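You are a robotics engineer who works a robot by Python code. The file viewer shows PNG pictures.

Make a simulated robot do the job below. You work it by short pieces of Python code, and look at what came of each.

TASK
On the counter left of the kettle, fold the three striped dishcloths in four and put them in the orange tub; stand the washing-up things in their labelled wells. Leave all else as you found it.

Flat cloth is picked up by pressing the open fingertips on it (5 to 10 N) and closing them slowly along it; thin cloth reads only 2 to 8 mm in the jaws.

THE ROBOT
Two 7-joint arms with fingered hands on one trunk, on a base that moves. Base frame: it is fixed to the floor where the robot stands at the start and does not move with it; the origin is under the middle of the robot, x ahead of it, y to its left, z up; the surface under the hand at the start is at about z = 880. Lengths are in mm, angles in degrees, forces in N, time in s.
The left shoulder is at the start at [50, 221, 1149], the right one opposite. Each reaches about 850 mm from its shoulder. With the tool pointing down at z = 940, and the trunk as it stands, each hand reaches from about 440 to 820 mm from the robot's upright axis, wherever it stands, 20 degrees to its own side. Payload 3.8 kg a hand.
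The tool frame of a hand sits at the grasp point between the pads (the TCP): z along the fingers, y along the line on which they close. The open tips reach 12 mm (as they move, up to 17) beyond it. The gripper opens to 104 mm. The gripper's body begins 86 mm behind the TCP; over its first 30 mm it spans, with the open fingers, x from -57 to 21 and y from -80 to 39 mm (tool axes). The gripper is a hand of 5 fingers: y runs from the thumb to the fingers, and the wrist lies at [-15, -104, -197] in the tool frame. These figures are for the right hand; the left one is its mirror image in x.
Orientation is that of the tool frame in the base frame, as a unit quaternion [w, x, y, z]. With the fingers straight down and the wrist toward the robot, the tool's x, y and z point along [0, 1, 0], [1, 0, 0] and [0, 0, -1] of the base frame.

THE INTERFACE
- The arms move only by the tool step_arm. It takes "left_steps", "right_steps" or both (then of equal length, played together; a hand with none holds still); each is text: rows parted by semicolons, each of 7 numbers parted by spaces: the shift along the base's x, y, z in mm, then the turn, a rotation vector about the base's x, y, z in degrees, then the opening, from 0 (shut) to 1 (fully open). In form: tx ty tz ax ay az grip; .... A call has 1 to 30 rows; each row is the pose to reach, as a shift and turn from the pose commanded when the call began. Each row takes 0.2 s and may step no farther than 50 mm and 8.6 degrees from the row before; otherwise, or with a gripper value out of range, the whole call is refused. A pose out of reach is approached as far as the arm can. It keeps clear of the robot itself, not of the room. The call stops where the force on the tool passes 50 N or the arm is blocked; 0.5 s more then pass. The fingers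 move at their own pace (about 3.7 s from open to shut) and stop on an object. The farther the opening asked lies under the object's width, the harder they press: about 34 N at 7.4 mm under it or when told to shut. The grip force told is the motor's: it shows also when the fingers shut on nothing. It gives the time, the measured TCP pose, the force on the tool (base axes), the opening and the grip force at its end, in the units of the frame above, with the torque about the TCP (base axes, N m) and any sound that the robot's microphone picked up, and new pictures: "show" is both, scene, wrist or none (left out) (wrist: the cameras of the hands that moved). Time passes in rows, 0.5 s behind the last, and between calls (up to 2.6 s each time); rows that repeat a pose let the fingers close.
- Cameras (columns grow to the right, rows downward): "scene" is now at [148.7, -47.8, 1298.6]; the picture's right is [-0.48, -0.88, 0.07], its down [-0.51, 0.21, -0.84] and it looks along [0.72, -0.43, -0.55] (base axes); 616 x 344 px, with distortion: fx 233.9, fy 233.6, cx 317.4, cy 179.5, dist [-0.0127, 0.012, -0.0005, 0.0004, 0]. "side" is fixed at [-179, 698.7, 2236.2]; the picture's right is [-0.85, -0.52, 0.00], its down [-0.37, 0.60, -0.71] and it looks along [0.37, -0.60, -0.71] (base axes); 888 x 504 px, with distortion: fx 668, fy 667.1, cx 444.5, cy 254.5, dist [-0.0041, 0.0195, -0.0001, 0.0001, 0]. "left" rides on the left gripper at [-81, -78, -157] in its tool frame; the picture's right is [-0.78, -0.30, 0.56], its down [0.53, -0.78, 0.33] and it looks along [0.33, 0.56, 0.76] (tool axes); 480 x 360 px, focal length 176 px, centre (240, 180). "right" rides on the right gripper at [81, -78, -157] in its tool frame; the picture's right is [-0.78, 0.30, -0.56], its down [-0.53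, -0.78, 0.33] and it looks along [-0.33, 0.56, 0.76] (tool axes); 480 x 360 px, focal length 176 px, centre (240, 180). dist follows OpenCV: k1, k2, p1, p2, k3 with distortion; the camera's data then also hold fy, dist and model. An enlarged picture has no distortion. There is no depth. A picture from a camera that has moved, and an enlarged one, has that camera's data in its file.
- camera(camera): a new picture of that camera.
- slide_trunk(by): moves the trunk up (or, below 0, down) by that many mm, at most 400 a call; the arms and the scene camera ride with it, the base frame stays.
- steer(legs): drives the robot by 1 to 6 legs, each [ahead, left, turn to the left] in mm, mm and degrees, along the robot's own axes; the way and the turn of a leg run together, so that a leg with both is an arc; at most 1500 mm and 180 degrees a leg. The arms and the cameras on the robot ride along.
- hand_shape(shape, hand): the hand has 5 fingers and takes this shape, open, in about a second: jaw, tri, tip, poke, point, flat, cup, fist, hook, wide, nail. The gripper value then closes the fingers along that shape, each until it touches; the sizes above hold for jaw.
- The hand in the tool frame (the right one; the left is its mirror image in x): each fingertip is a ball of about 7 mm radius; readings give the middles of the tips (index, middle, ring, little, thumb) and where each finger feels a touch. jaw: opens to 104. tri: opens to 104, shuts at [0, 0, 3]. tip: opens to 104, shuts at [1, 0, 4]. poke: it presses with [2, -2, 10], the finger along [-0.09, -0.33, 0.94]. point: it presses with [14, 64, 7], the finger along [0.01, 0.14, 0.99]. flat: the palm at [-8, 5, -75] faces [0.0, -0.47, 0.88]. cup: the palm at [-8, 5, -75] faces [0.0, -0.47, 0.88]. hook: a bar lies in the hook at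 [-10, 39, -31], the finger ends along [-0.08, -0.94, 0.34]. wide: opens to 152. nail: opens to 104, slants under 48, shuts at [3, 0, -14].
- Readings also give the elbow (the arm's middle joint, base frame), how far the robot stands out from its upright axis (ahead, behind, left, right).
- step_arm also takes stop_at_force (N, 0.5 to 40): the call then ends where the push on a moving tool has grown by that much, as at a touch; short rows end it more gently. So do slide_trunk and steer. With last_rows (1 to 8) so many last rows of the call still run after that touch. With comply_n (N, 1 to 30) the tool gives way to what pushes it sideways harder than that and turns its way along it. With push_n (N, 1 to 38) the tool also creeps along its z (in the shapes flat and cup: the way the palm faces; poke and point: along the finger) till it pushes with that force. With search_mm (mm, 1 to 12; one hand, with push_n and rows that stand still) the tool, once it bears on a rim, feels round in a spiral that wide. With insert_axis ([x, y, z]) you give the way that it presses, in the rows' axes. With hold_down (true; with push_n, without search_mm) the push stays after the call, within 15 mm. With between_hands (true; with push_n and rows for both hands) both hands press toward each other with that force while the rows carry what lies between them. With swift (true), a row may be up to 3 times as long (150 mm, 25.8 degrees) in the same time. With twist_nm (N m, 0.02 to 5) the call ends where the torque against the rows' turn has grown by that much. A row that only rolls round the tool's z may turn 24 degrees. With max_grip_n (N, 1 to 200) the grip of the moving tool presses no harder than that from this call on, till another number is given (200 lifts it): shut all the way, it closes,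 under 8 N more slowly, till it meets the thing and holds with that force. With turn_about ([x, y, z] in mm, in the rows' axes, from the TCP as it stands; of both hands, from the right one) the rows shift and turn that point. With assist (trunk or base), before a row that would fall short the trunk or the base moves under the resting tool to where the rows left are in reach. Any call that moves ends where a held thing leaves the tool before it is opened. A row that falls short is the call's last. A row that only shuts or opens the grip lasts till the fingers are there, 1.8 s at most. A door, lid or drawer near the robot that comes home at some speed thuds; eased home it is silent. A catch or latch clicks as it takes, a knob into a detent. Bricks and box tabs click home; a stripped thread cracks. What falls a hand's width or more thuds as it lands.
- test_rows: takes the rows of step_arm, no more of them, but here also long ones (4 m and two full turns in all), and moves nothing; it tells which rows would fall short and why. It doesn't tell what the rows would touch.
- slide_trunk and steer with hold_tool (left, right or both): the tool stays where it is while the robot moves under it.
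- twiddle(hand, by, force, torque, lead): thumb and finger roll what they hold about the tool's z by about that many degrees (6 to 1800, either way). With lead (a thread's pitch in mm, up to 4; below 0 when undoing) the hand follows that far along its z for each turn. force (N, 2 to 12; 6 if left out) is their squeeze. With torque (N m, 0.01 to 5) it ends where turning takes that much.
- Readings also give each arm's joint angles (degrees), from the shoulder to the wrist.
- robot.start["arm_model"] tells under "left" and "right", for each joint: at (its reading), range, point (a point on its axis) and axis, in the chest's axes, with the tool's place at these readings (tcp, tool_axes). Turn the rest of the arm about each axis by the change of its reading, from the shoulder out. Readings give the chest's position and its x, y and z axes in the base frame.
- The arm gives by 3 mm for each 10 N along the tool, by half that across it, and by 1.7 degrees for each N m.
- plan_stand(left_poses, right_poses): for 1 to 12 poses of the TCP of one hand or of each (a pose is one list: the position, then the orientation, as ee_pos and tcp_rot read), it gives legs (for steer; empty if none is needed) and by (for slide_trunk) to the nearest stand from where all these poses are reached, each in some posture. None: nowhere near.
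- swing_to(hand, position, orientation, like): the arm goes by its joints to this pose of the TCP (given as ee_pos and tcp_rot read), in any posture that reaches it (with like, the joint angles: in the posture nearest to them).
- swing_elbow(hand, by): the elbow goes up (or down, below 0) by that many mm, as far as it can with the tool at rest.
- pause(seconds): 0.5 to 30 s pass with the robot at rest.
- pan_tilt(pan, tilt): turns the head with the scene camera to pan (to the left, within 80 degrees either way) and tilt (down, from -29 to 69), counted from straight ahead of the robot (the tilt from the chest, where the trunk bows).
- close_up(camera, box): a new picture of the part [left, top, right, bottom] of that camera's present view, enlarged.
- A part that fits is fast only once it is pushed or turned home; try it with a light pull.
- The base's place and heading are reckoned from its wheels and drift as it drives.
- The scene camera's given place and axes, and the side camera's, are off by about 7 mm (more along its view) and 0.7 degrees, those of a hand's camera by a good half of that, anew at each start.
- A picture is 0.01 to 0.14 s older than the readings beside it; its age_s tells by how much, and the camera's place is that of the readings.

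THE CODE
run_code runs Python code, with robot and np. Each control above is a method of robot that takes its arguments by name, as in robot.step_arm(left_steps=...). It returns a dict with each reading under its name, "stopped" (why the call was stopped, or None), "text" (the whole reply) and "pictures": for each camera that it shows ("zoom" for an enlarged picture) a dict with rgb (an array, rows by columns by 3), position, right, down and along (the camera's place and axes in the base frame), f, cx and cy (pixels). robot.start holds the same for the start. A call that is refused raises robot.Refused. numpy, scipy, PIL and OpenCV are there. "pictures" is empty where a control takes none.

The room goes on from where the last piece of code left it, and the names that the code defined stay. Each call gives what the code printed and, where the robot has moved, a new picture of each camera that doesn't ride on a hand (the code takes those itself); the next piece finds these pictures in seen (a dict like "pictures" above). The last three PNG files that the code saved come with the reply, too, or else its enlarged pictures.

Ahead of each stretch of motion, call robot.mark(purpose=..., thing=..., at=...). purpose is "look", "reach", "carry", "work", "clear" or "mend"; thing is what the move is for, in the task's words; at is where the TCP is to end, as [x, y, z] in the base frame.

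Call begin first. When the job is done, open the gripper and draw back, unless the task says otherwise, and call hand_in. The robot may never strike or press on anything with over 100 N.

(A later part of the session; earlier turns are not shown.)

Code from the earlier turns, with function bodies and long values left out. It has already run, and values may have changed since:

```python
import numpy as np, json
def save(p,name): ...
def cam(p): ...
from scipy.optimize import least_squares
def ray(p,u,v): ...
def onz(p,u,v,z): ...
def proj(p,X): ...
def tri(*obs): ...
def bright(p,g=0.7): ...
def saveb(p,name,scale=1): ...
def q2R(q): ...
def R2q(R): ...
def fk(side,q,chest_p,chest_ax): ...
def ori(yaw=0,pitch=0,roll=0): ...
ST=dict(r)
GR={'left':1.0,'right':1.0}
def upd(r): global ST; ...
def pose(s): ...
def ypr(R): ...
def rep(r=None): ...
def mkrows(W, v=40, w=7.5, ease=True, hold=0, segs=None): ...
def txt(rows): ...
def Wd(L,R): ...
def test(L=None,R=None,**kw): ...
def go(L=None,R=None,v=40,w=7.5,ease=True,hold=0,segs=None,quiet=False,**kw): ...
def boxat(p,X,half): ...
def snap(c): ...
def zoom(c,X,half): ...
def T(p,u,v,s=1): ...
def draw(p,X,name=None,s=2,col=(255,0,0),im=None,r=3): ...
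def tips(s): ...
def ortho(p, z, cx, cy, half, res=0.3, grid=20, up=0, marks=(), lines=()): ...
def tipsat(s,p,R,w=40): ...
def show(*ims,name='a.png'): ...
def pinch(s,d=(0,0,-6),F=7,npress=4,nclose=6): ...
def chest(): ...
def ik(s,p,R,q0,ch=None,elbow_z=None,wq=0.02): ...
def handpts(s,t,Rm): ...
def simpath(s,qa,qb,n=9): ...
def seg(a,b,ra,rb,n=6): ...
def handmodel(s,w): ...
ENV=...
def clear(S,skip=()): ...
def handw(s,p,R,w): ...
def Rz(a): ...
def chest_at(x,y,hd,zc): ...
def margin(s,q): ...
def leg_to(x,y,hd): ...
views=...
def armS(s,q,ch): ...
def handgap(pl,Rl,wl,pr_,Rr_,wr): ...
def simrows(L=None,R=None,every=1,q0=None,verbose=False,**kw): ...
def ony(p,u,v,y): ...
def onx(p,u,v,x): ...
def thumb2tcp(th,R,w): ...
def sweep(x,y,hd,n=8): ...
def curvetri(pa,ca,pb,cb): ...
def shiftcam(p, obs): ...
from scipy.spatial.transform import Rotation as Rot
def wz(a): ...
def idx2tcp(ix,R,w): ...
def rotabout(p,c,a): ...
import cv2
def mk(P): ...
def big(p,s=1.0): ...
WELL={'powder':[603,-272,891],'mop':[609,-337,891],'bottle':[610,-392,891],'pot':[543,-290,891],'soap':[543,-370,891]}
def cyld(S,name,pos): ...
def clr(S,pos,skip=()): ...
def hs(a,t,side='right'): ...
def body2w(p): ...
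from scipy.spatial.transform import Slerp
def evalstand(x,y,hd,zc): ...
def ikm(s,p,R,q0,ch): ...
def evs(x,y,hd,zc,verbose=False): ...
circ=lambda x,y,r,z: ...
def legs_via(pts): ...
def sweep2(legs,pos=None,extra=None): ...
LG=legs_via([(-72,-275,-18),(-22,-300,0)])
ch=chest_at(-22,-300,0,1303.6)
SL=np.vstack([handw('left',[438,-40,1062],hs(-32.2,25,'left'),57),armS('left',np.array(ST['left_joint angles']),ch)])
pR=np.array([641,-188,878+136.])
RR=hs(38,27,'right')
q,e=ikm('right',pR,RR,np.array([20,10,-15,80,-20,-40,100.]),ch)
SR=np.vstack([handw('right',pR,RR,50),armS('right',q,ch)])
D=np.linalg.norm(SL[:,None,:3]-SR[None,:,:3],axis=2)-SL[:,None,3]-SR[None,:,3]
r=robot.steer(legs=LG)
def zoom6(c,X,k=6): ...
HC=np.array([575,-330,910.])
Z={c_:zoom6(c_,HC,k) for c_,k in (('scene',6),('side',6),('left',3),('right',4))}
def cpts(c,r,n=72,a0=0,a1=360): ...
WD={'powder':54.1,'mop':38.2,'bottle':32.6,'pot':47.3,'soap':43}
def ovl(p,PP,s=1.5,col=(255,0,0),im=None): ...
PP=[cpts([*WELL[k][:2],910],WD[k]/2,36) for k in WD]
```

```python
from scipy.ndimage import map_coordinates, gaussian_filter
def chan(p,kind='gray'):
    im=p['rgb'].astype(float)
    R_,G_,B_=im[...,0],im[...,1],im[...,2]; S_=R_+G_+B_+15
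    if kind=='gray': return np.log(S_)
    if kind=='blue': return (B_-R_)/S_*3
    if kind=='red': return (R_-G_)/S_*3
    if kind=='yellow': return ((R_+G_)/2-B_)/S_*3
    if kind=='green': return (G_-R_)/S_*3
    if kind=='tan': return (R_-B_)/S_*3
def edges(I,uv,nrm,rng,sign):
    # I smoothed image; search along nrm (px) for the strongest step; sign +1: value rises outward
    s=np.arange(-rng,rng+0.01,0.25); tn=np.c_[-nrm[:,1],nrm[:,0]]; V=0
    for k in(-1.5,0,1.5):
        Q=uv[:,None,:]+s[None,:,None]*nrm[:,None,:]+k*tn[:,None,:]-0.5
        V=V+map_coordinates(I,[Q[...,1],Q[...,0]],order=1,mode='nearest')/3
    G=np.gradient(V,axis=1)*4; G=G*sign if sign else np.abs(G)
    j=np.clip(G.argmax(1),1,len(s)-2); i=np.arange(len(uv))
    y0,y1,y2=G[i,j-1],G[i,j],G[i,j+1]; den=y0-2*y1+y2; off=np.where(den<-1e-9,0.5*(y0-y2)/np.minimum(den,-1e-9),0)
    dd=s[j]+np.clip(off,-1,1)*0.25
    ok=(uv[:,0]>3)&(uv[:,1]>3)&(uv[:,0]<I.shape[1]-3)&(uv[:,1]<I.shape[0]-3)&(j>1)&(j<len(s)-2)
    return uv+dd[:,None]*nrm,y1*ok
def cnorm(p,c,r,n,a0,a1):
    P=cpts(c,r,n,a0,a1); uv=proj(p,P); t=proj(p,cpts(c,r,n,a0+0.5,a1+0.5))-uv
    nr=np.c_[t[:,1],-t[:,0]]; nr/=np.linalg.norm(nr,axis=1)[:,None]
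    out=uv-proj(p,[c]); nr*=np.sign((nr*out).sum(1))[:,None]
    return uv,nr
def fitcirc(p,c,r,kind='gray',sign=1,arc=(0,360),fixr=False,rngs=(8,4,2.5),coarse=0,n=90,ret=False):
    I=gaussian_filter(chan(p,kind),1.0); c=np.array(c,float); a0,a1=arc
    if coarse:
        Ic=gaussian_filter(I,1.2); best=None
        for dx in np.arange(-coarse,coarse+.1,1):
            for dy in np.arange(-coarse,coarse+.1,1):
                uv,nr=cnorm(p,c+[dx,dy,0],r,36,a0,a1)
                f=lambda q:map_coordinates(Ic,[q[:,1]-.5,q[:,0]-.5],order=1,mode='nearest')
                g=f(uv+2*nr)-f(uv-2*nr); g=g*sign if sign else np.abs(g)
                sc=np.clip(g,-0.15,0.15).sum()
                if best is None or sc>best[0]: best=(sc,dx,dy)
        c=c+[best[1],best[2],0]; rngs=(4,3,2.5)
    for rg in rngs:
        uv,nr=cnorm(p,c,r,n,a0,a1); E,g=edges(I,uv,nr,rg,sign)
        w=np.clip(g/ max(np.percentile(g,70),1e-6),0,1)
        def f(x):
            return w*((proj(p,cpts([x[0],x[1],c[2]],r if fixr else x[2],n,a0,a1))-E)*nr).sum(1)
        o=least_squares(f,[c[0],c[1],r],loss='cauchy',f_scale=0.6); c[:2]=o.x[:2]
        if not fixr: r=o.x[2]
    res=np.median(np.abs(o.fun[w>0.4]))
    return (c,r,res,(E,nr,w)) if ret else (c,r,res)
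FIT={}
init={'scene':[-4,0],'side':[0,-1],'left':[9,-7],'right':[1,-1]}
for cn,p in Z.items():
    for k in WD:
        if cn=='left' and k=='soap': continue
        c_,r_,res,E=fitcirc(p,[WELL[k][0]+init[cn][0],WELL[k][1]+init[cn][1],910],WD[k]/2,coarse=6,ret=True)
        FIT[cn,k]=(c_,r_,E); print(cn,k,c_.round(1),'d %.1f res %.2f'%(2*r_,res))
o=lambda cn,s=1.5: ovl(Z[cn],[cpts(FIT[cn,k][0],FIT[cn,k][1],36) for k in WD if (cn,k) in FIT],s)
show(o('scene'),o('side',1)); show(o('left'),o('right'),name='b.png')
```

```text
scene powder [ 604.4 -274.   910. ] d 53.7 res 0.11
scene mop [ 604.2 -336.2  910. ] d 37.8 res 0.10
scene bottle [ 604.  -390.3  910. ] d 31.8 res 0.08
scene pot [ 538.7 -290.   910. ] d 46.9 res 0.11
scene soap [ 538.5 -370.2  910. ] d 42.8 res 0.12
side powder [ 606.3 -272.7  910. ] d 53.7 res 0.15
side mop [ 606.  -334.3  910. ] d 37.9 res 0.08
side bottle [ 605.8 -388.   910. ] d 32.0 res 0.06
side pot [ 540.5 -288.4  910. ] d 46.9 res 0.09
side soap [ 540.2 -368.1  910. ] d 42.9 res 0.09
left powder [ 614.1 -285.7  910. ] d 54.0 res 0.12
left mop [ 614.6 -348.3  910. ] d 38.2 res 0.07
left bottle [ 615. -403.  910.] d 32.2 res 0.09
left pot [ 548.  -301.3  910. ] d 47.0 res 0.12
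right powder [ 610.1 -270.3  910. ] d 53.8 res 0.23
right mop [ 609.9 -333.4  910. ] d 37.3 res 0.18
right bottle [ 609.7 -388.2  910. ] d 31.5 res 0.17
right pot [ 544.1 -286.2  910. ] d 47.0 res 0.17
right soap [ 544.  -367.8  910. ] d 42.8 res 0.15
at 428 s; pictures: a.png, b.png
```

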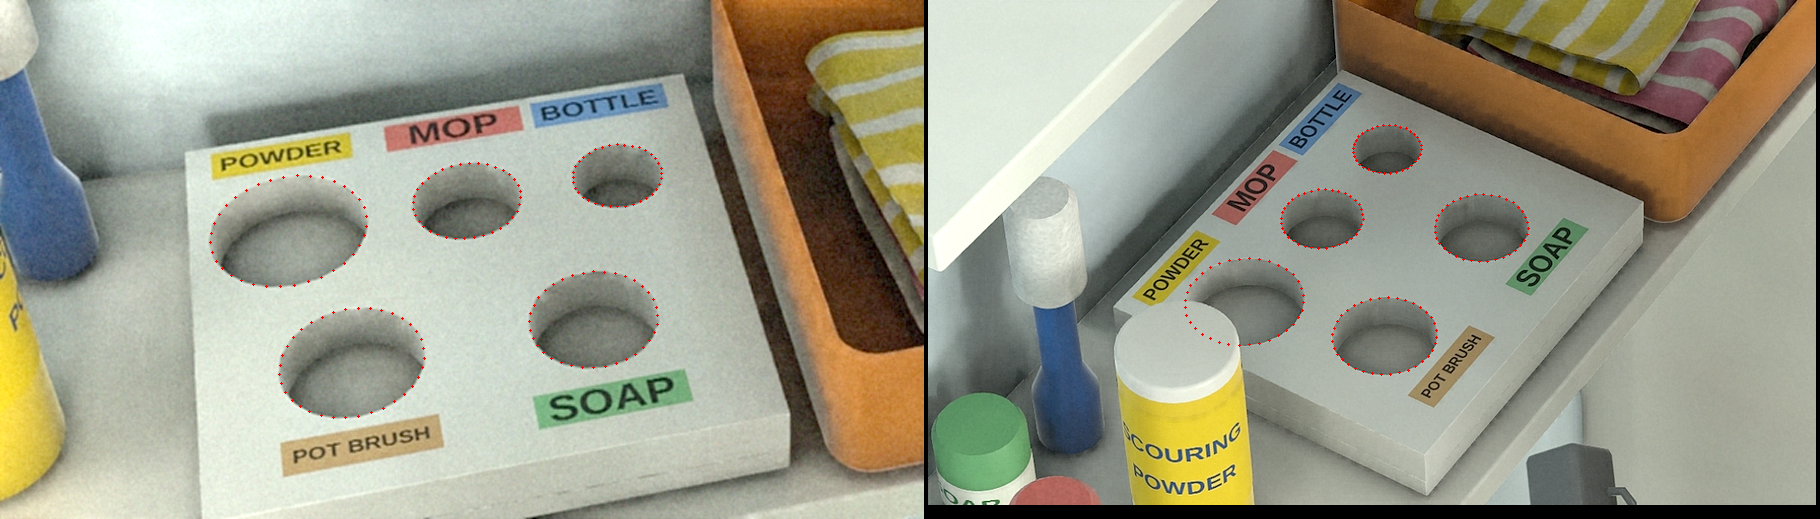

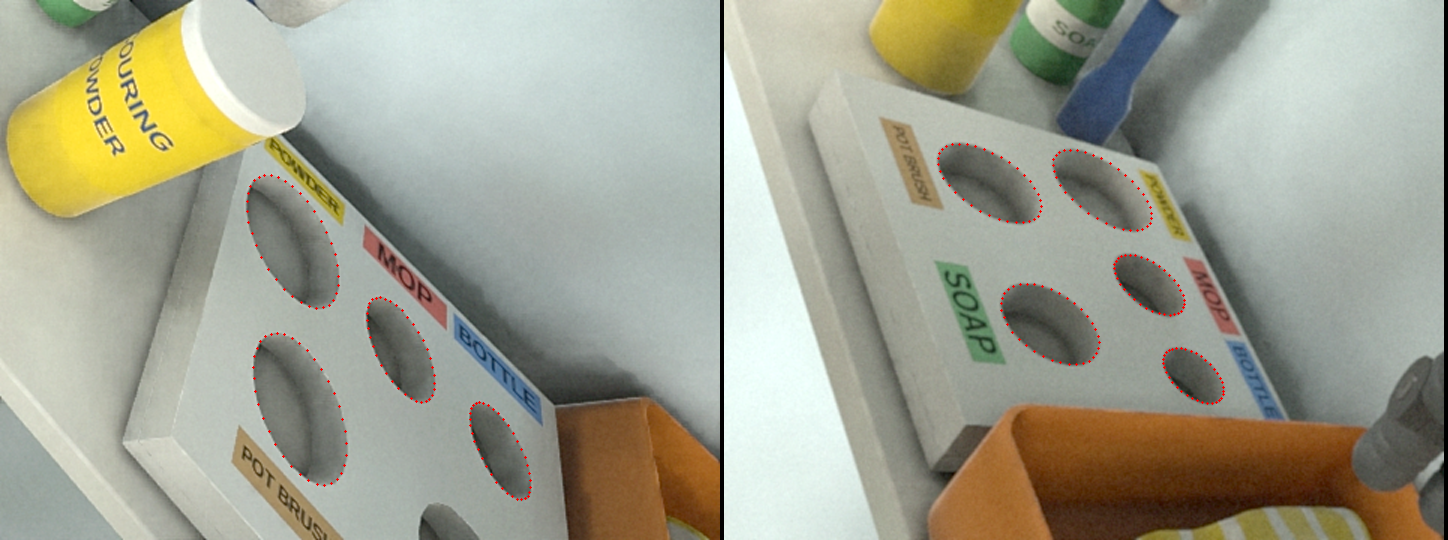

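```python
def corr(p,x):
    # x: shift(3) and small turn (deg, 3) about the holder's middle
    Rr=Rot.from_rotvec(x[3:6],degrees=True); q=dict(p)
    q['position']=Rr.apply(np.array(p['position'],float)-HC)+HC+x[:3]
    for k in('right','down','along'): q[k]=Rr.apply(np.array(p[k],float))
    return q
CN=['scene','side','left','right']; WK=list(WD)
def unpack(x):
    cams={c_:x[6*i:6*i+6] for i,c_ in enumerate(CN)}; w={k:x[24+3*i:27+3*i] for i,k in enumerate(WK)}; return cams,w
def f(x):
    cams,w=unpack(x); e=[]
    for (cn,k),(c_,r_,(E,nr,wt)) in FIT.items():
        q=corr(Z[cn],cams[cn]); e.append(wt*((proj(q,cpts([w[k][0],w[k][1],910],w[k][2],90))-E)*nr).sum(1))
    for cn in CN: e.append(cams[cn][:3]/10); e.append(cams[cn][3:]/0.7)
    e.append([(w['powder'][0]-606)*10,(w['powder'][1]+273)*10])
    return np.concatenate(e)
x0=np.r_[np.zeros(24),np.concatenate([[*FIT['side',k][0][:2],FIT['side',k][1]] for k in WK])]
o=least_squares(f,x0,loss='soft_l1',f_scale=0.4); CAM,WH=unpack(o.x)
for k,v in CAM.items(): print(k,v.round(2))
for k,v in WH.items(): print(k,v[:2].round(2),'d',(2*v[2]).round(2))
TC=np.array([600,-125,940.])
Z2={c_:corr(zoom6(c_,TC,k),CAM[c_]) for c_,k in (('scene',4),('side',5),('left',3),('right',4))}
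show(ovl(Z2['scene'],[]),ovl(Z2['side'],[],1)); show(ovl(Z2['left'],[]),ovl(Z2['right'],[]),name='b.png')
```

```text
scene [ 3.6  1.2 -1.9 -0.3 -0.5 -0. ]
side [-0.3 -0.3  0.5 -0.3 -0.2  0.2]
left [-7.4 12.2 -0.8  0.5  0.2  0.1]
right [-2.1  0.4 -1.8 -0.5 -0.5 -0.4]
powder [ 606. -273.] d 53.69
mop [ 606.1 -334.9] d 37.77
bottle [ 606.1 -388.9] d 31.83
pot [ 540.1 -288.9] d 46.79
soap [ 540.2 -368.8] d 42.81
at 428 s; pictures: a.png, b.png
```

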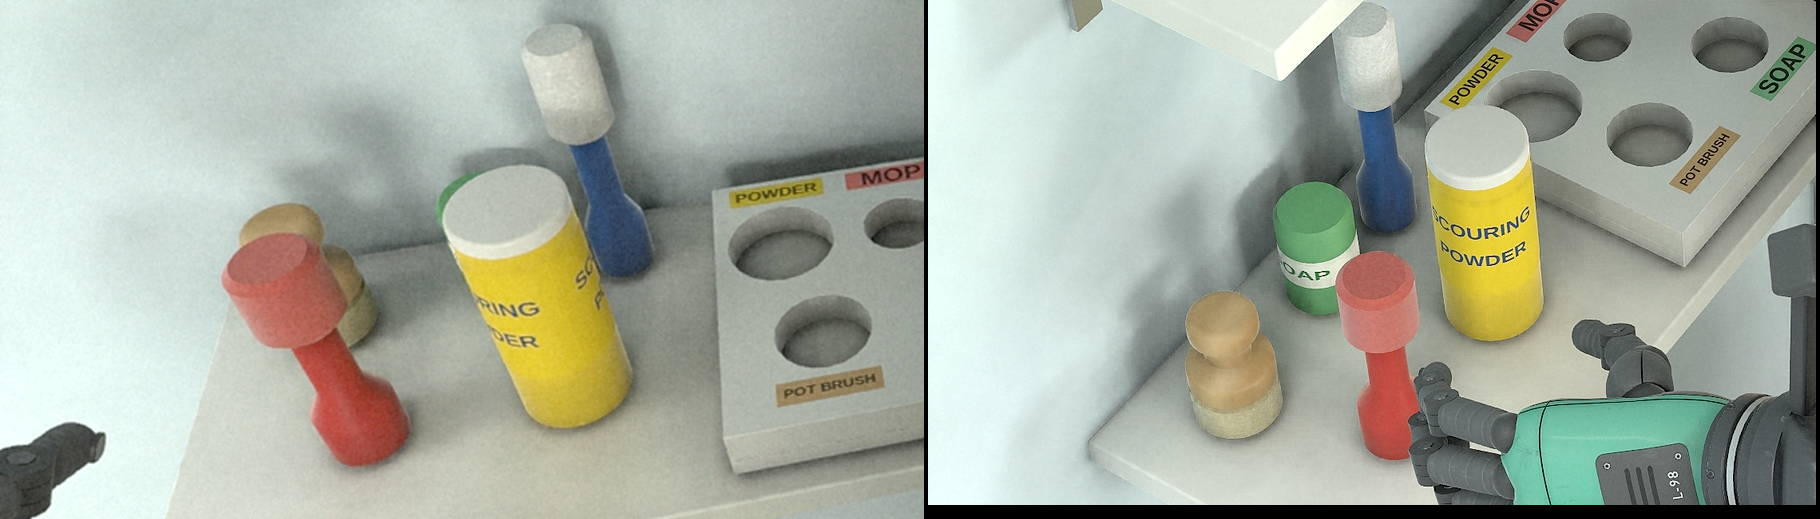

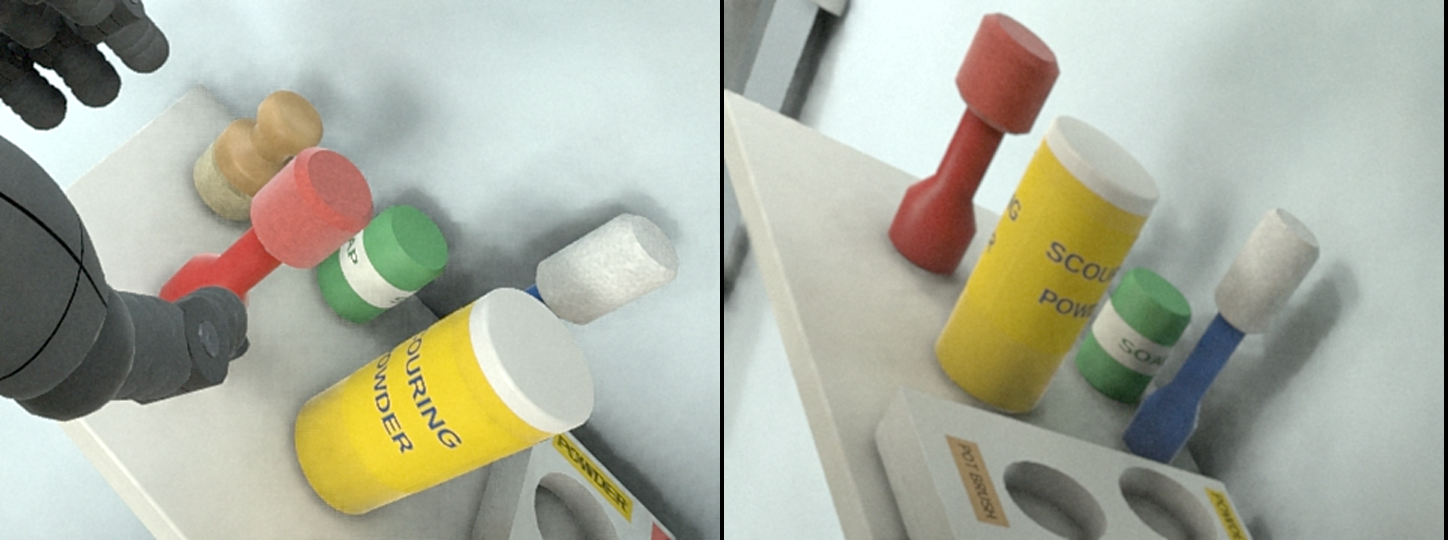

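```python
def sil(p,c,u,prof,parts='sb',n=14):
    # outline of a turned solid: prof=(h0,r0,h1,r1); parts: s sides, l / r one side, b bottom arc, t top arc (far), f top arc (near)
    h0,r0,h1,r1=prof; u=np.array(u,float); u/=np.linalg.norm(u); o=np.array(p['position'],float)-c
    e=o-(o@u)*u; D=np.linalg.norm(e); e/=D; f_=np.cross(u,e)
    k=(r1-r0)/(h1-h0); ph=np.arccos(np.clip((r0+k*((o@u)-h0))/D,-1,1))
    P=[];N=[]
    def add(h,r,a):
        dd=np.cos(a)[:,None]*e+np.sin(a)[:,None]*f_; return c+np.array(h)[:,None]*u+np.array(r)[:,None]*dd,dd
    Tn=[]
    for ch_ in parts.replace('s','lr'):
        if ch_ in'lr':
            t=np.linspace(0.1,0.9,n); X,dd=add(h0+(h1-h0)*t,r0+(r1-r0)*t,np.full(n,ph if ch_=='r' else -ph)); tn=u+k*dd
            ref=X+dd
        else:
            a=np.linspace(-ph*0.92,ph*0.92,2*n) if ch_ in 'bf' else np.linspace(ph*1.05,2*np.pi-ph*1.05,2*n)
            h,r=(h0,r0) if ch_=='b' else (h1,r1)
            X,dd=add(np.full(2*n,h),np.full(2*n,r),a); tn=np.cross(u,dd); ref=X+dd
        P.append(X);Tn.append(tn);N.append(ref)
    X=np.vstack(P); uv=proj(p,X); t=proj(p,X+np.vstack(Tn))-uv; nr=np.c_[t[:,1],-t[:,0]]; nr/=np.linalg.norm(nr,axis=1)[:,None]
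    nr*=np.sign((nr*(proj(p,np.vstack(N))-uv)).sum(1))[:,None]
    return uv,nr
def fitsolid(obs,model,x0,prior=None,rngs=(12,6,3,2.5),drawit=None):
    # obs: [(picture,kind,sign,piece index,parts)], model(x)->(c,u,[prof...])
    x=np.array(x0,float); Is={}
    for p,kind,*_ in obs:
        if (id(p),kind) not in Is: Is[id(p),kind]=gaussian_filter(chan(p,kind),1.1)
    for rg in rngs:
        c_,u,pr=model(x); EE=[]
        for p,kind,sg,j,parts in obs:
            uv,nr=sil(p,c_,u,pr[j],parts); E,g=edges(Is[id(p),kind],uv,nr,rg,sg)
            EE.append((E,nr,np.clip(g/max(np.percentile(g,60),0.01),0,1)))
        def f(x):
            c_,u,pr=model(x)
            e=[w*((sil(p,c_,u,pr[j],parts)[0]-E)*nr).sum(1) for (p,kind,sg,j,parts),(E,nr,w) in zip(obs,EE)]
            return np.concatenate(e+([prior(x)] if prior else []))
        o=least_squares(f,x,loss='cauchy',f_scale=max(0.7,rg/5)); x=o.x
    c_,u,pr=model(x); ims={}
    for (p,kind,sg,j,parts),(E,nr,w) in zip(obs,EE):
        s=1 if p['rgb'].shape[1]>800 else 1.5
        im=(drawit if drawit is not None else ims).setdefault(id(p),cv2.resize(bright(p),None,fx=s,fy=s,interpolation=cv2.INTER_CUBIC))
        for uu,vv in sil(p,c_,u,pr[j],parts)[0]: cv2.circle(im,(int(round(uu*s-.5)),int(round(vv*s-.5))),1,(255,0,255),-1)
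    return x,np.median(np.abs(o.fun)),list(ims.values())
UP=np.array([0,0,1.]); DR={}; S_,D_,L_,R_=[Z2[k] for k in CN]
TH={}
x,res,_=fitsolid([(p,'yellow',-1,0,'sb') for p in (S_,D_,L_,R_)]+[(p,'yellow',1,0,'f') for p in (S_,D_,L_,R_)],lambda x:(x[:3],UP,[(0,x[3],x[4],x[3])]),[556,-165,879,26,122],rngs=(25,12,6,3),drawit=DR); print('powder',x.round(1),res); TH['powder']=x
x,res,_=fitsolid([(S_,'blue',-1,0,'sb'),(D_,'blue',-1,0,'sb'),(R_,'blue',-1,0,'s')]+[(p,'blue',-1,1,'s') for p in (S_,D_,R_)],lambda x:(x[:3],UP,[(0,x[3],30,x[4]),(55,x[5],95,x[5])]),[640,-187,879,15,15.5,9],rngs=(20,12,6,3),drawit=DR); print('bottle',x.round(1),res); TH['bottle']=x
x,res,_=fitsolid([(S_,'red',-1,0,'sb'),(D_,'red',-1,0,'lb'),(R_,'red',-1,0,'sb')]+[(p,'red',-1,1,'sb') for p in (S_,D_,R_,L_)]+[(p,'red',-1,1,'t') for p in (R_,D_,L_)],lambda x:(x[:3],UP,[(0,x[3],25,x[4]),(x[6],x[5],x[7],x[5])]),[549,-71,879,17,18,19,90,122],rngs=(25,12,6,3),drawit=DR); print('mop',x.round(1),res); TH['mop']=x
x,res,_=fitsolid([(p,'green',-1,0,'bt') for p in (D_,L_,R_)]+[(p,'green',-1,1,'s') for p in (D_,L_,R_)],lambda x:(x[:3],UP,[(0,x[3],x[4],x[5]),(44,x[6],58,x[6])]),[640,-129,879,20,66,19,21],rngs=(20,12,6,3),drawit=DR); print('soap',x.round(1),res); TH['soap']=x
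x,res,_=fitsolid([(p,'tan',-1,0,'sb') for p in (D_,L_)]+[(p,'tan',-1,1,'s') for p in (D_,L_)]+[(S_,'tan',-1,0,'r')],lambda x:(x[:3],UP,[(0,x[3],20,x[4]),(22,x[5],36,x[5])]),[626,-41,879,22,23,23],rngs=(20,12,6,3),drawit=DR); print('pot',x.round(1),res); TH['pot']=x
show(DR[id(S_)],DR[id(D_)]); show(DR[id(L_)],DR[id(R_)],name='b.png')
```

```text
powder [ 557.  -166.2  883.1   25.9  116.7] 0.32728913836245804
bottle [ 642.8 -188.   881.6   13.5   14.6    8.3] 0.2752390546089454
mop [548.9 -70.9 882.4  17.2  17.6  18.7  86.7 118.9] 0.3118403583463272
soap [ 640.5 -129.2  882.3   19.9   61.3   18.7   20.7] 0.27185366548065704
pot [628.4 -42.3 883.2  22.2  21.4  22.1] 0.1845582777928451
at 428 s; pictures: a.png, b.png
```

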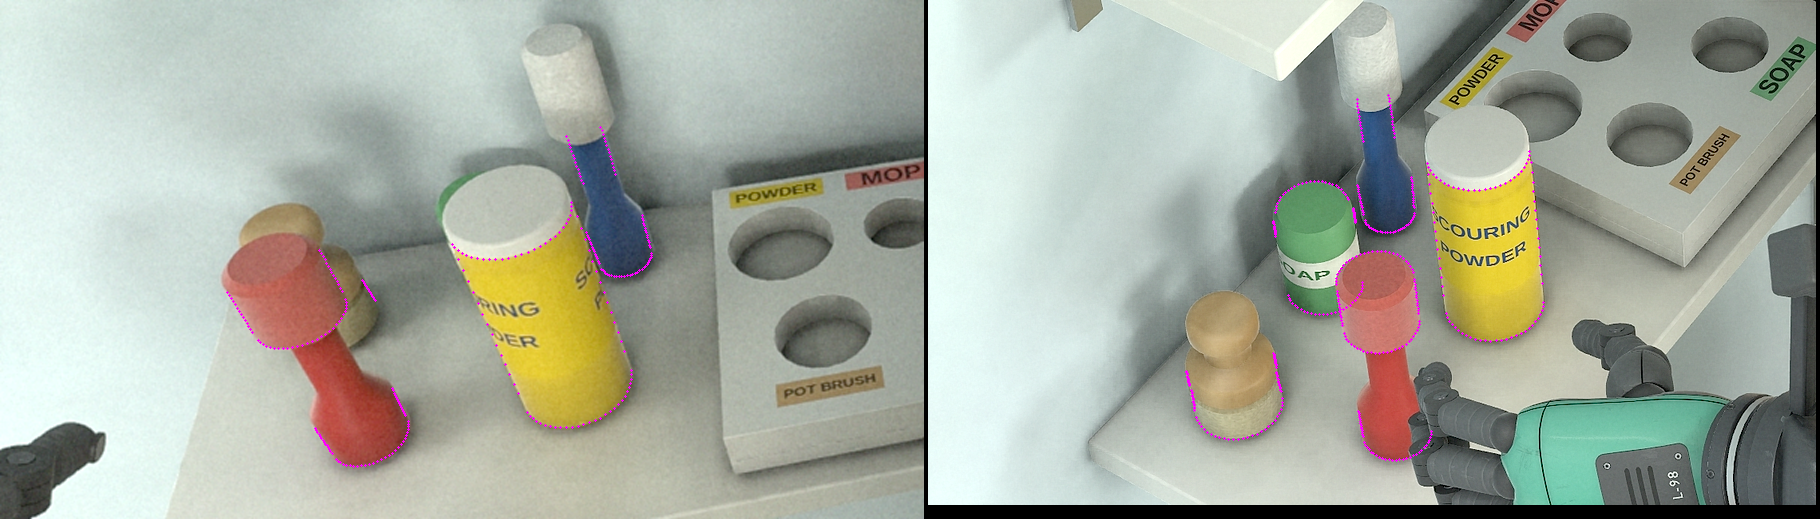

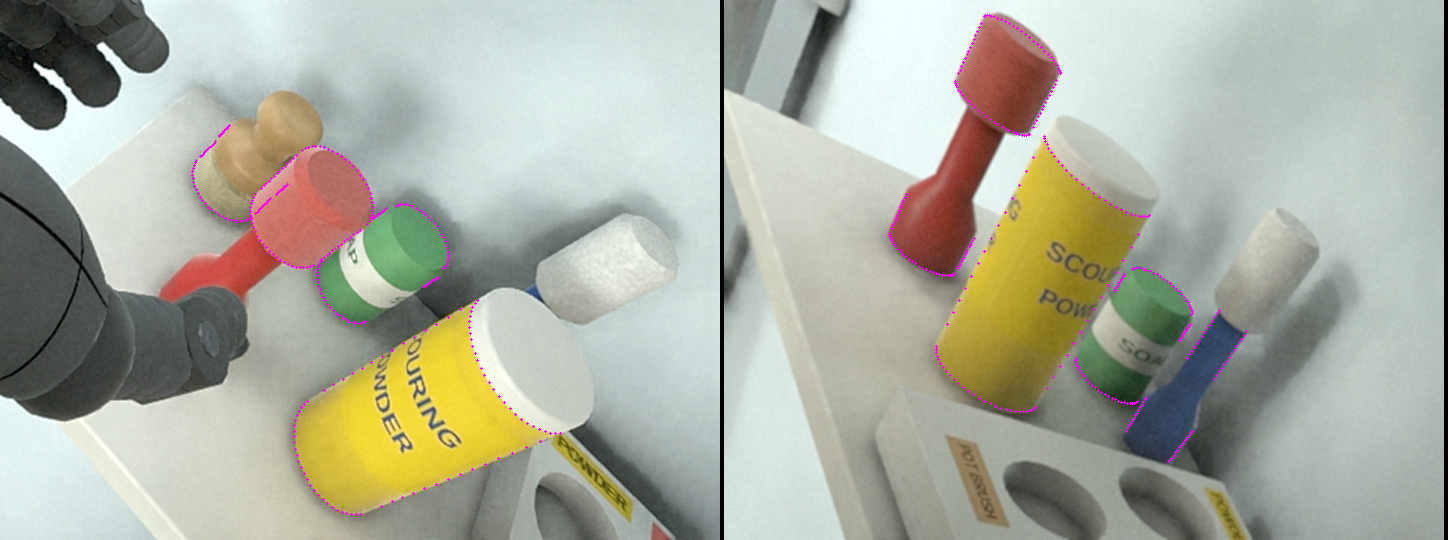

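```python
print('shelf back corner',tri(T(D_,1088-928,442),T(L_,199,87,1.5)))
print('head top',tri(T(S_,554,43,1.5),T(D_,1366-928,20),T(L_,647,247,1.5),T(R_,1295-724,233,1.5)))
print('can top',tri(T(S_,506,205,1.5),T(D_,1478-928,142),T(L_,542,358,1.5),T(R_,1105-724,160,1.5)))
print('mop top',tri(T(S_,270,262,1.5),T(D_,1375-928,275),T(L_,333,187,1.5),T(R_,1020-724,42,1.5)))
F={c_:corr(snap(c_),CAM[c_]) for c_ in CN}
U={c_:corr(zoom6(c_,np.array([520,0,1245.]),k),CAM[c_]) for c_,k in (('scene',4),('side',5),('left',3))}
DR={}
x,res,ims=fitsolid([(L_,'gray',0,0,'sb'),(R_,'gray',0,0,'sb'),(S_,'gray',0,0,'sb'),(D_,'gray',0,0,'rb')],lambda x:(np.r_[x[:2],882],UP,[(x[2],x[3],143,x[3])]),[642.8,-188,106,14],rngs=(8,6,3)); print(x.round(1),res)
show(ims[0],ims[1],name='b.png')
show(ovl(U['scene'],[[[505,15,1241],[505,15,1260]]]),ovl(U['side'],[[[505,15,1241],[505,15,1260]]],1)); show(ovl(U['left'],[[[505,15,1241],[505,15,1260]]]),name='c.png')
```

```text
shelf back corner (array([682.5,  13.2, 875.4]), [0.6, 0.6])
head top (array([ 642.3, -188.6, 1027.6]), [1.2, 1.6, 1.9, 0.5])
can top (array([ 556. , -166.8, 1007.3]), [0.6, 0.7, 0.9, 0.9])
mop top (array([ 548. ,  -71.1, 1003. ]), [0.6, 1.9, 1.3, 1.3])
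[ 643.  -188.   111.4   15.9] 0.2122381372241059
at 428 s; pictures: b.png, a.png, c.png
```

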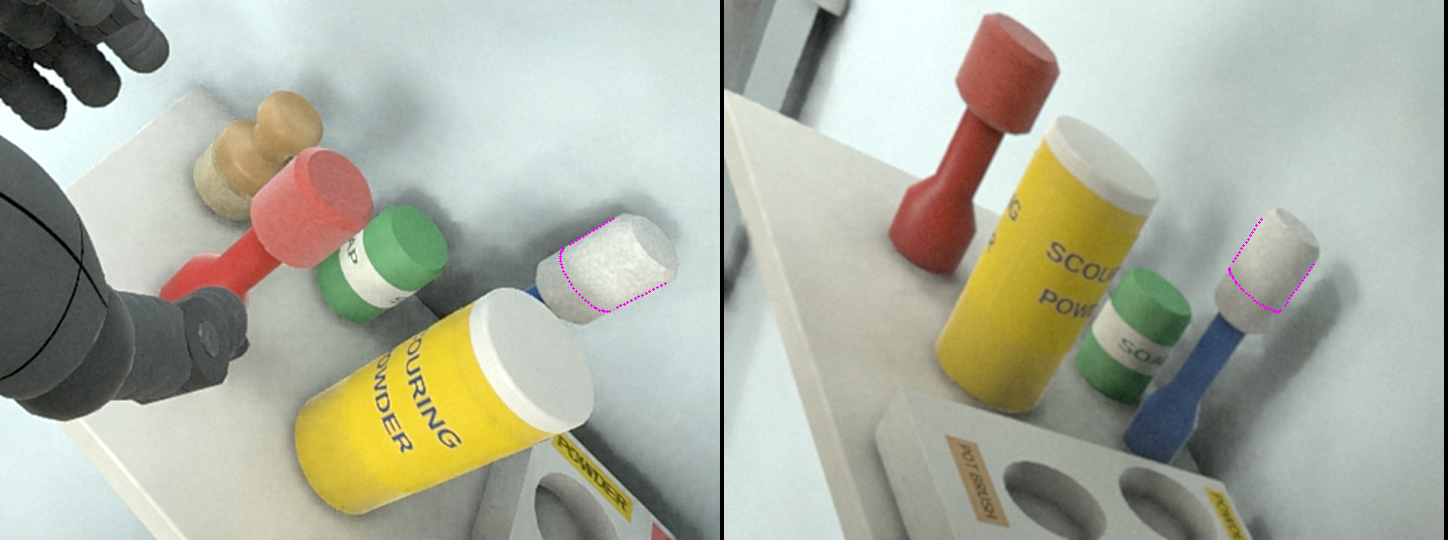

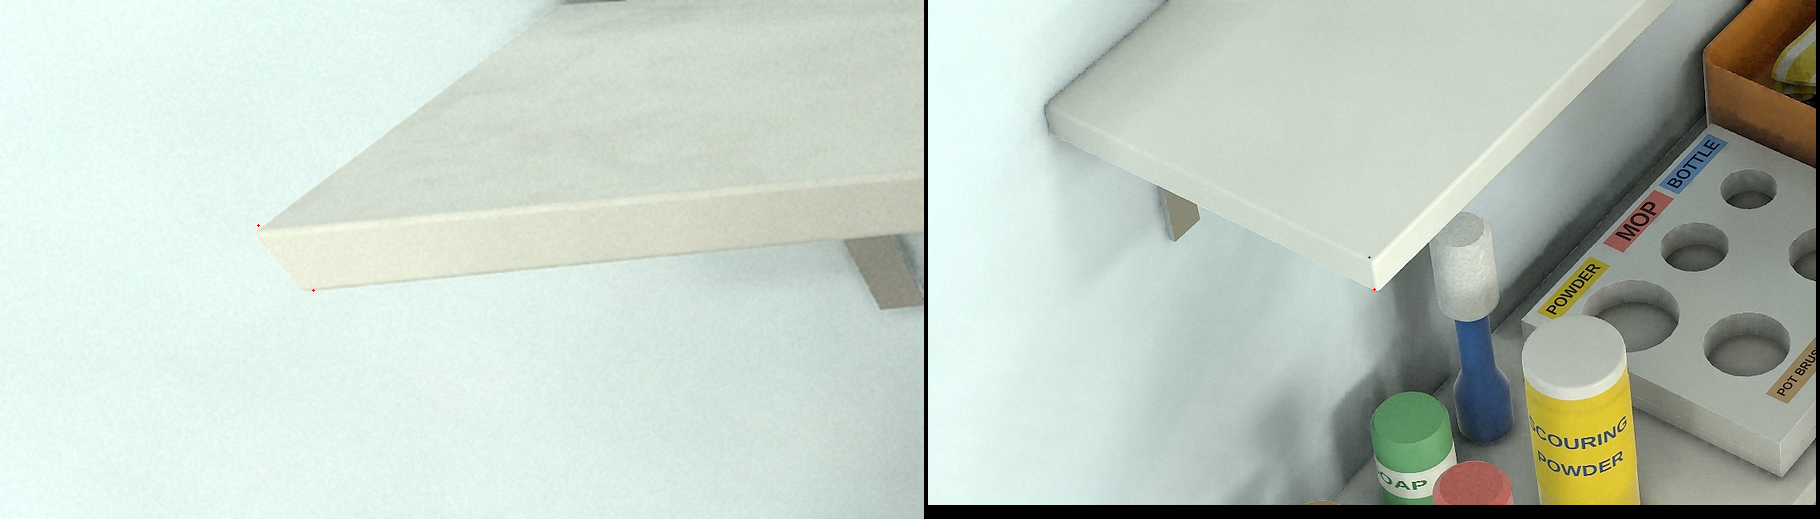

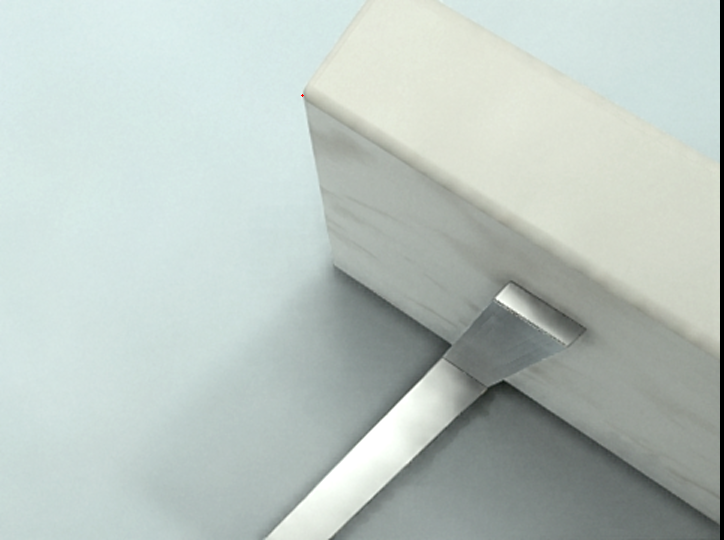

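```python
POS={'powder':[557,-166.3,880],'mop':[548.9,-70.9,880],'bottle':[642.8,-188,880],'soap':[640.5,-129.2,880],'pot':[628.4,-42.3,880]}
WELL={k:[round(v[0],1),round(v[1],1),891] for k,v in WH.items()}
PROF={'powder':[(0,128,25.5)],'mop':[(0,30,17.3),(30,42,14),(42,88,9.5),(88,124,18.5)],'bottle':[(0,32,14.3),(32,44,12),(44,100,8.3),(100,148,15.7)],'soap':[(0,64,20.2)],'pot':[(0,44,22),(44,58,11.5),(58,78,18)]}
ENV['holder']=([485,-418,877],[652,-235,910]); ENV['wall']=([683,-1300,0],[900,900,2500]); ENV['lshelf']=([471,-645,860],[690,19,880])
def fwd(a_): return np.array([np.cos(np.radians(a_)),np.sin(np.radians(a_)),0])
for a_ in (35,40,45,50):
  for t_ in (15,20,25):
    R=hs(a_,t_); g=np.array([642.8,-188,1012.])-2*fwd(a_)
    o1=min((clr(handw('right',g-dd*fwd(a_)+[0,0,0.25*dd],R,50),POS,skip=('bottle',))[0] for dd in range(0,100,10)),key=lambda kv:kv[1])
    print(a_,t_,o1,clr(handw('right',g,R,50),POS,skip=('bottle',))[:2],clr(handw('right',g+[0,0,40],R,31),POS,skip=('bottle',))[0])
```

```text
35 15 ('powder', (3, 41)) [('powder', (3, 41)), ('wall', (12, 0))] ('wall', (17, 0))
35 20 ('powder', (6, 38)) [('powder', (6, 41)), ('wall', (11, 0))] ('wall', (17, 0))
35 25 ('powder', (8, 37)) [('powder', (9, 40)), ('wall', (11, 0))] ('ushelf', (15, 65))
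40 15 ('powder', (3, 41)) [('powder', (3, 41)), ('wall', (9, 0))] ('wall', (16, 0))
40 20 ('powder', (6, 40)) [('powder', (6, 40)), ('wall', (9, 0))] ('wall', (15, 0))
40 25 ('powder', (8, 38)) [('wall', (9, 0)), ('powder', (9, 40))] ('ushelf', (15, 65))
45 15 ('powder', (4, 41)) [('powder', (4, 41)), ('wall', (7, 0))] ('wall', (14, 0))
45 20 ('powder', (6, 40)) [('powder', (6, 40)), ('wall', (7, 0))] ('wall', (14, 0))
45 25 ('wall', (7, 0)) [('wall', (7, 0)), ('powder', (9, 40))] ('ushelf', (14, 65))
50 15 ('powder', (5, 40)) [('powder', (5, 40)), ('wall', (6, 0))] ('wall', (13, 0))
50 20 ('wall', (5, 0)) [('wall', (5, 0)), ('powder', (7, 40))] ('wall', (13, 0))
50 25 ('wall', (5, 0)) [('wall', (5, 0)), ('powder', (9, 40))] ('wall', (12, 0))
at 428 s; pictures: none, as the robot has not moved
```

```python
def sim2(L=None,R=None,pos=None,skip=(),verbose=False,held=None,**kw):
    pos=pos or POS; rows=mkrows(Wd(L,R),**kw); ch=chest(); SS={}
    for s,x in rows.items():
        p0,Rr_=pose(s); q=np.array(ST[s+'_joint angles']); wa={};wh={}; mm=999; SS[s]=[]
        for i in range(len(x)):
            for fr in (0.5,1):
                xi=x[i]*fr+(x[i-1] if i else np.r_[np.zeros(6),GR[s]])*(1-fr)
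                p=p0+xi[:3]; Ri=Rot.from_rotvec(xi[3:6],degrees=True)*Rr_
                w_=held[s] if held and s in held else xi[6]*104
                H_=handw(s,p,Ri,w_); H_[:,:3]+=OFF[s]
                for k,v in clr(H_,pos,skip): wh[k]=min(wh.get(k,(999,)),(v[0],i,v[1]))
            q,e=ikm(s,p,Ri,q,ch); mm=min(mm,margin(s,q)); A_=armS(s,q,ch); SS[s].append(np.vstack([H_,A_]))
            if verbose: print(i,p.round(0),q.round(0),fk(s,q,*ch)[0][3].round(0),round(e))
            for k,v in clr(A_,pos,skip): wa[k]=min(wa.get(k,(999,)),(v[0],i))
        print(s,len(x),'rows arm',sorted(wa.items(),key=lambda kv:kv[1])[:2],'hand',sorted(wh.items(),key=lambda kv:kv[1])[:4],'mrg %.0f'%mm,'q',q.round(0))
    n=len(next(iter(SS.values())))
    for s in('left','right'):
        if s not in SS: SS[s]=[np.vstack([handw(s,*pose(s),ST[s+'_gripper_width']),armS(s,np.array(ST[s+'_joint angles']),ch)])]*n
    print(' hands gap',min((round((np.linalg.norm(A[:,None,:3]-B[None,:,:3],axis=2)-A[:,None,3]-B[None,:,3]).min()),i) for i,(A,B) in enumerate(zip(SS['left'],SS['right']))))
OFF={'right':np.array([-1,0,-1.]),'left':np.array([-6,10,-1.])}   # holder frame = told + OFF
RB=hs(37,26); gB=np.array([642.8,-188,1015.])-2*fwd(37)-OFF['right']
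R0_=pose('right')[1]; SLp=Slerp([0,1],Rot.concatenate([R0_,RB])); print(np.degrees((RB*R0_.inv()).magnitude()))
pre=gB-62*fwd(37)+[0,0,18]
WR=[([462,-450,1062],SLp(0.5),0.55),([520,-300,1050],SLp(0.93),0.48),(pre,RB,0.48)]
sim2(R=WR,skip=(),verbose=True); test(R=WR)
print(robot.test_rows(right_steps=txt(mkrows(Wd(None,WR+[(gB,RB,0.48)]))['right']))['text'])
```

```text
106.82358617229568
0 [ 443. -582. 1060.] [  9.  80. -19. 107. 125. -35. -55.] [  25. -806. 1249.] 0
1 [ 443. -568. 1060.] [  7.  81. -20. 109. 125. -29. -50.] [  23. -807. 1252.] 0
2 [ 445. -551. 1061.] [  8.  82. -22. 112. 123. -22. -42.] [  23. -807. 1253.] 0
3 [ 447. -532. 1061.] [ 11.  82. -28. 115. 115. -14. -28.] [  25. -807. 1253.] 0
4 [ 450. -514. 1062.] [ 11.  79. -29. 118.  87. -10.   4.] [  26. -804. 1240.] 0
5 [ 454. -494. 1062.] [  0.  68. -16. 121.  59. -17.  30.] [  17. -788. 1188.] 0
6 [ 457. -474. 1062.] [ -3.  55. -11. 123.  45. -26.  38.] [   8. -757. 1131.] 0
7 [ 461. -453. 1062.] [ -3.  44. -10. 124.  34. -32.  45.] [   3. -718. 1087.] 0
8 [ 466. -432. 1062.] [ -4.  33. -10. 125.  23. -37.  50.] [  -1. -672. 1053.] 0
9 [ 472. -410. 1061.] [ -4.  21. -12. 125.  12. -41.  55.] [  -5. -619. 1027.] 0
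10 [ 480. -387. 1059.] [ -4.  10. -13. 124.   1. -43.  60.] [  -8. -562. 1013.] 0
11 [ 489. -363. 1057.] [ -2.   7. -19. 121. -13. -45.  75.] [   1. -545. 1011.] 0
12 [ 500. -338. 1054.] [  2.   7. -26. 117. -24. -49.  93.] [  22. -542. 1012.] 0
13 [ 513. -313. 1052.] [  8.   7. -33. 112. -31. -54. 107.] [  50. -539. 1017.] 0
14 [ 528. -288. 1048.] [ 15.   7. -39. 105. -34. -59. 118.] [  84. -536. 1026.] 0
15 [ 554. -261. 1043.] [ 25.   7. -47.  96. -33. -63. 130.] [ 129. -533. 1045.] 0
16 [ 578. -239. 1037.] [ 36.   7. -56.  86. -29. -65. 140.] [ 172. -529. 1073.] 0
17 [ 593. -227. 1034.] [ 40.   4. -58.  80. -28. -65. 144.] [ 186. -517. 1085.] 0
right 18 rows arm [('counter', (98, 9)), ('ushelf', (136, 17))] hand [('powder', (18, 17, 36)), ('bottle', (44, 17, 0)), ('ushelf', (56, 17, 65)), ('brk2', (89, 1, 30))] mrg 19 q [ 40.   4. -58.  80. -28. -65. 144.]
 hands gap (137, 17)
18 rows: every row is in reach
every row is in reach
right fingertips at the last pose, as now bent (base frame): [[671.0, -216.0, 1020.0], [665.0, -220.0, 1004.0], [657.0, -227.0, 990.0], [644.0, -240.0, 982.0], [622.0, -156.0, 1015.0]]
at 428 s; pictures: scene, side
```

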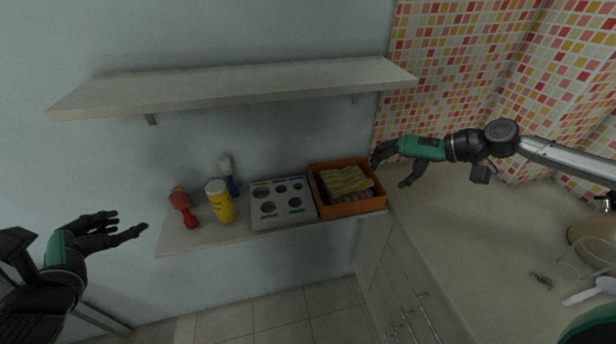

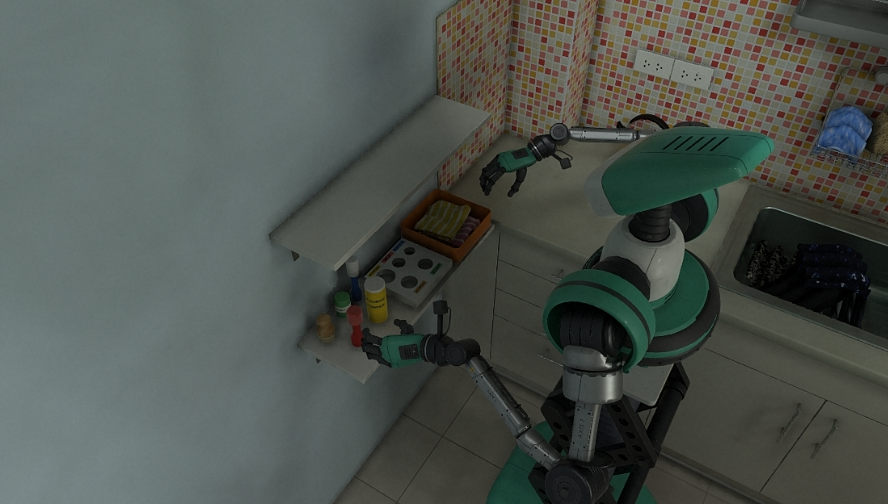

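```python
robot.mark(purpose='reach',thing='bottle brush',at=gB.round().tolist())
r=go(R=WR)
def hv(X,ks=(5,5,3,3),cams=CN):
    global V
    V={c_:corr(zoom6(c_,np.array(X,float),k),CAM[c_]) for c_,k in zip(CN,ks) if c_ in cams}
    return V
hv([610,-200,1000],(4,5,3,2.5))
tp=tips('right')+OFF['right']
show(draw(V['scene'],tp,s=1.5),draw(V['side'],tp,s=1)); show(draw(V['left'],tp,s=2),draw(V['right'],tp,s=2),name='b.png')
```

```text
| right joints allow a turn about the tool's z of: [30.0, -220.0]
L [ 436.6  -36.8 1061.8] ypr [ 43.2 -15.6 -65.4] F [0.5, -0.6, 0.0] w 56.6 gf 0.0 elb [-81.9, 69.9, 1060.0] q [-22, 30, 2, 135, -8, -46, 113]
R [ 593.9 -226.6 1033.5] ypr [-31.2  -1.4  66. ] F [0.7, 0.5, 1.1] w 50.6 gf 0.0 elb [152.0, -484.1, 1060.0] q [30, -3, -45, 80, -37, -59, 133]
t 432.1 base [-23.6, -299.1, 0.1] trunk [-374.0, 82.0] chest [-48.4, -298.9, 1303.0]
at 432 s; pictures: scene, side, a.png, b.png
```

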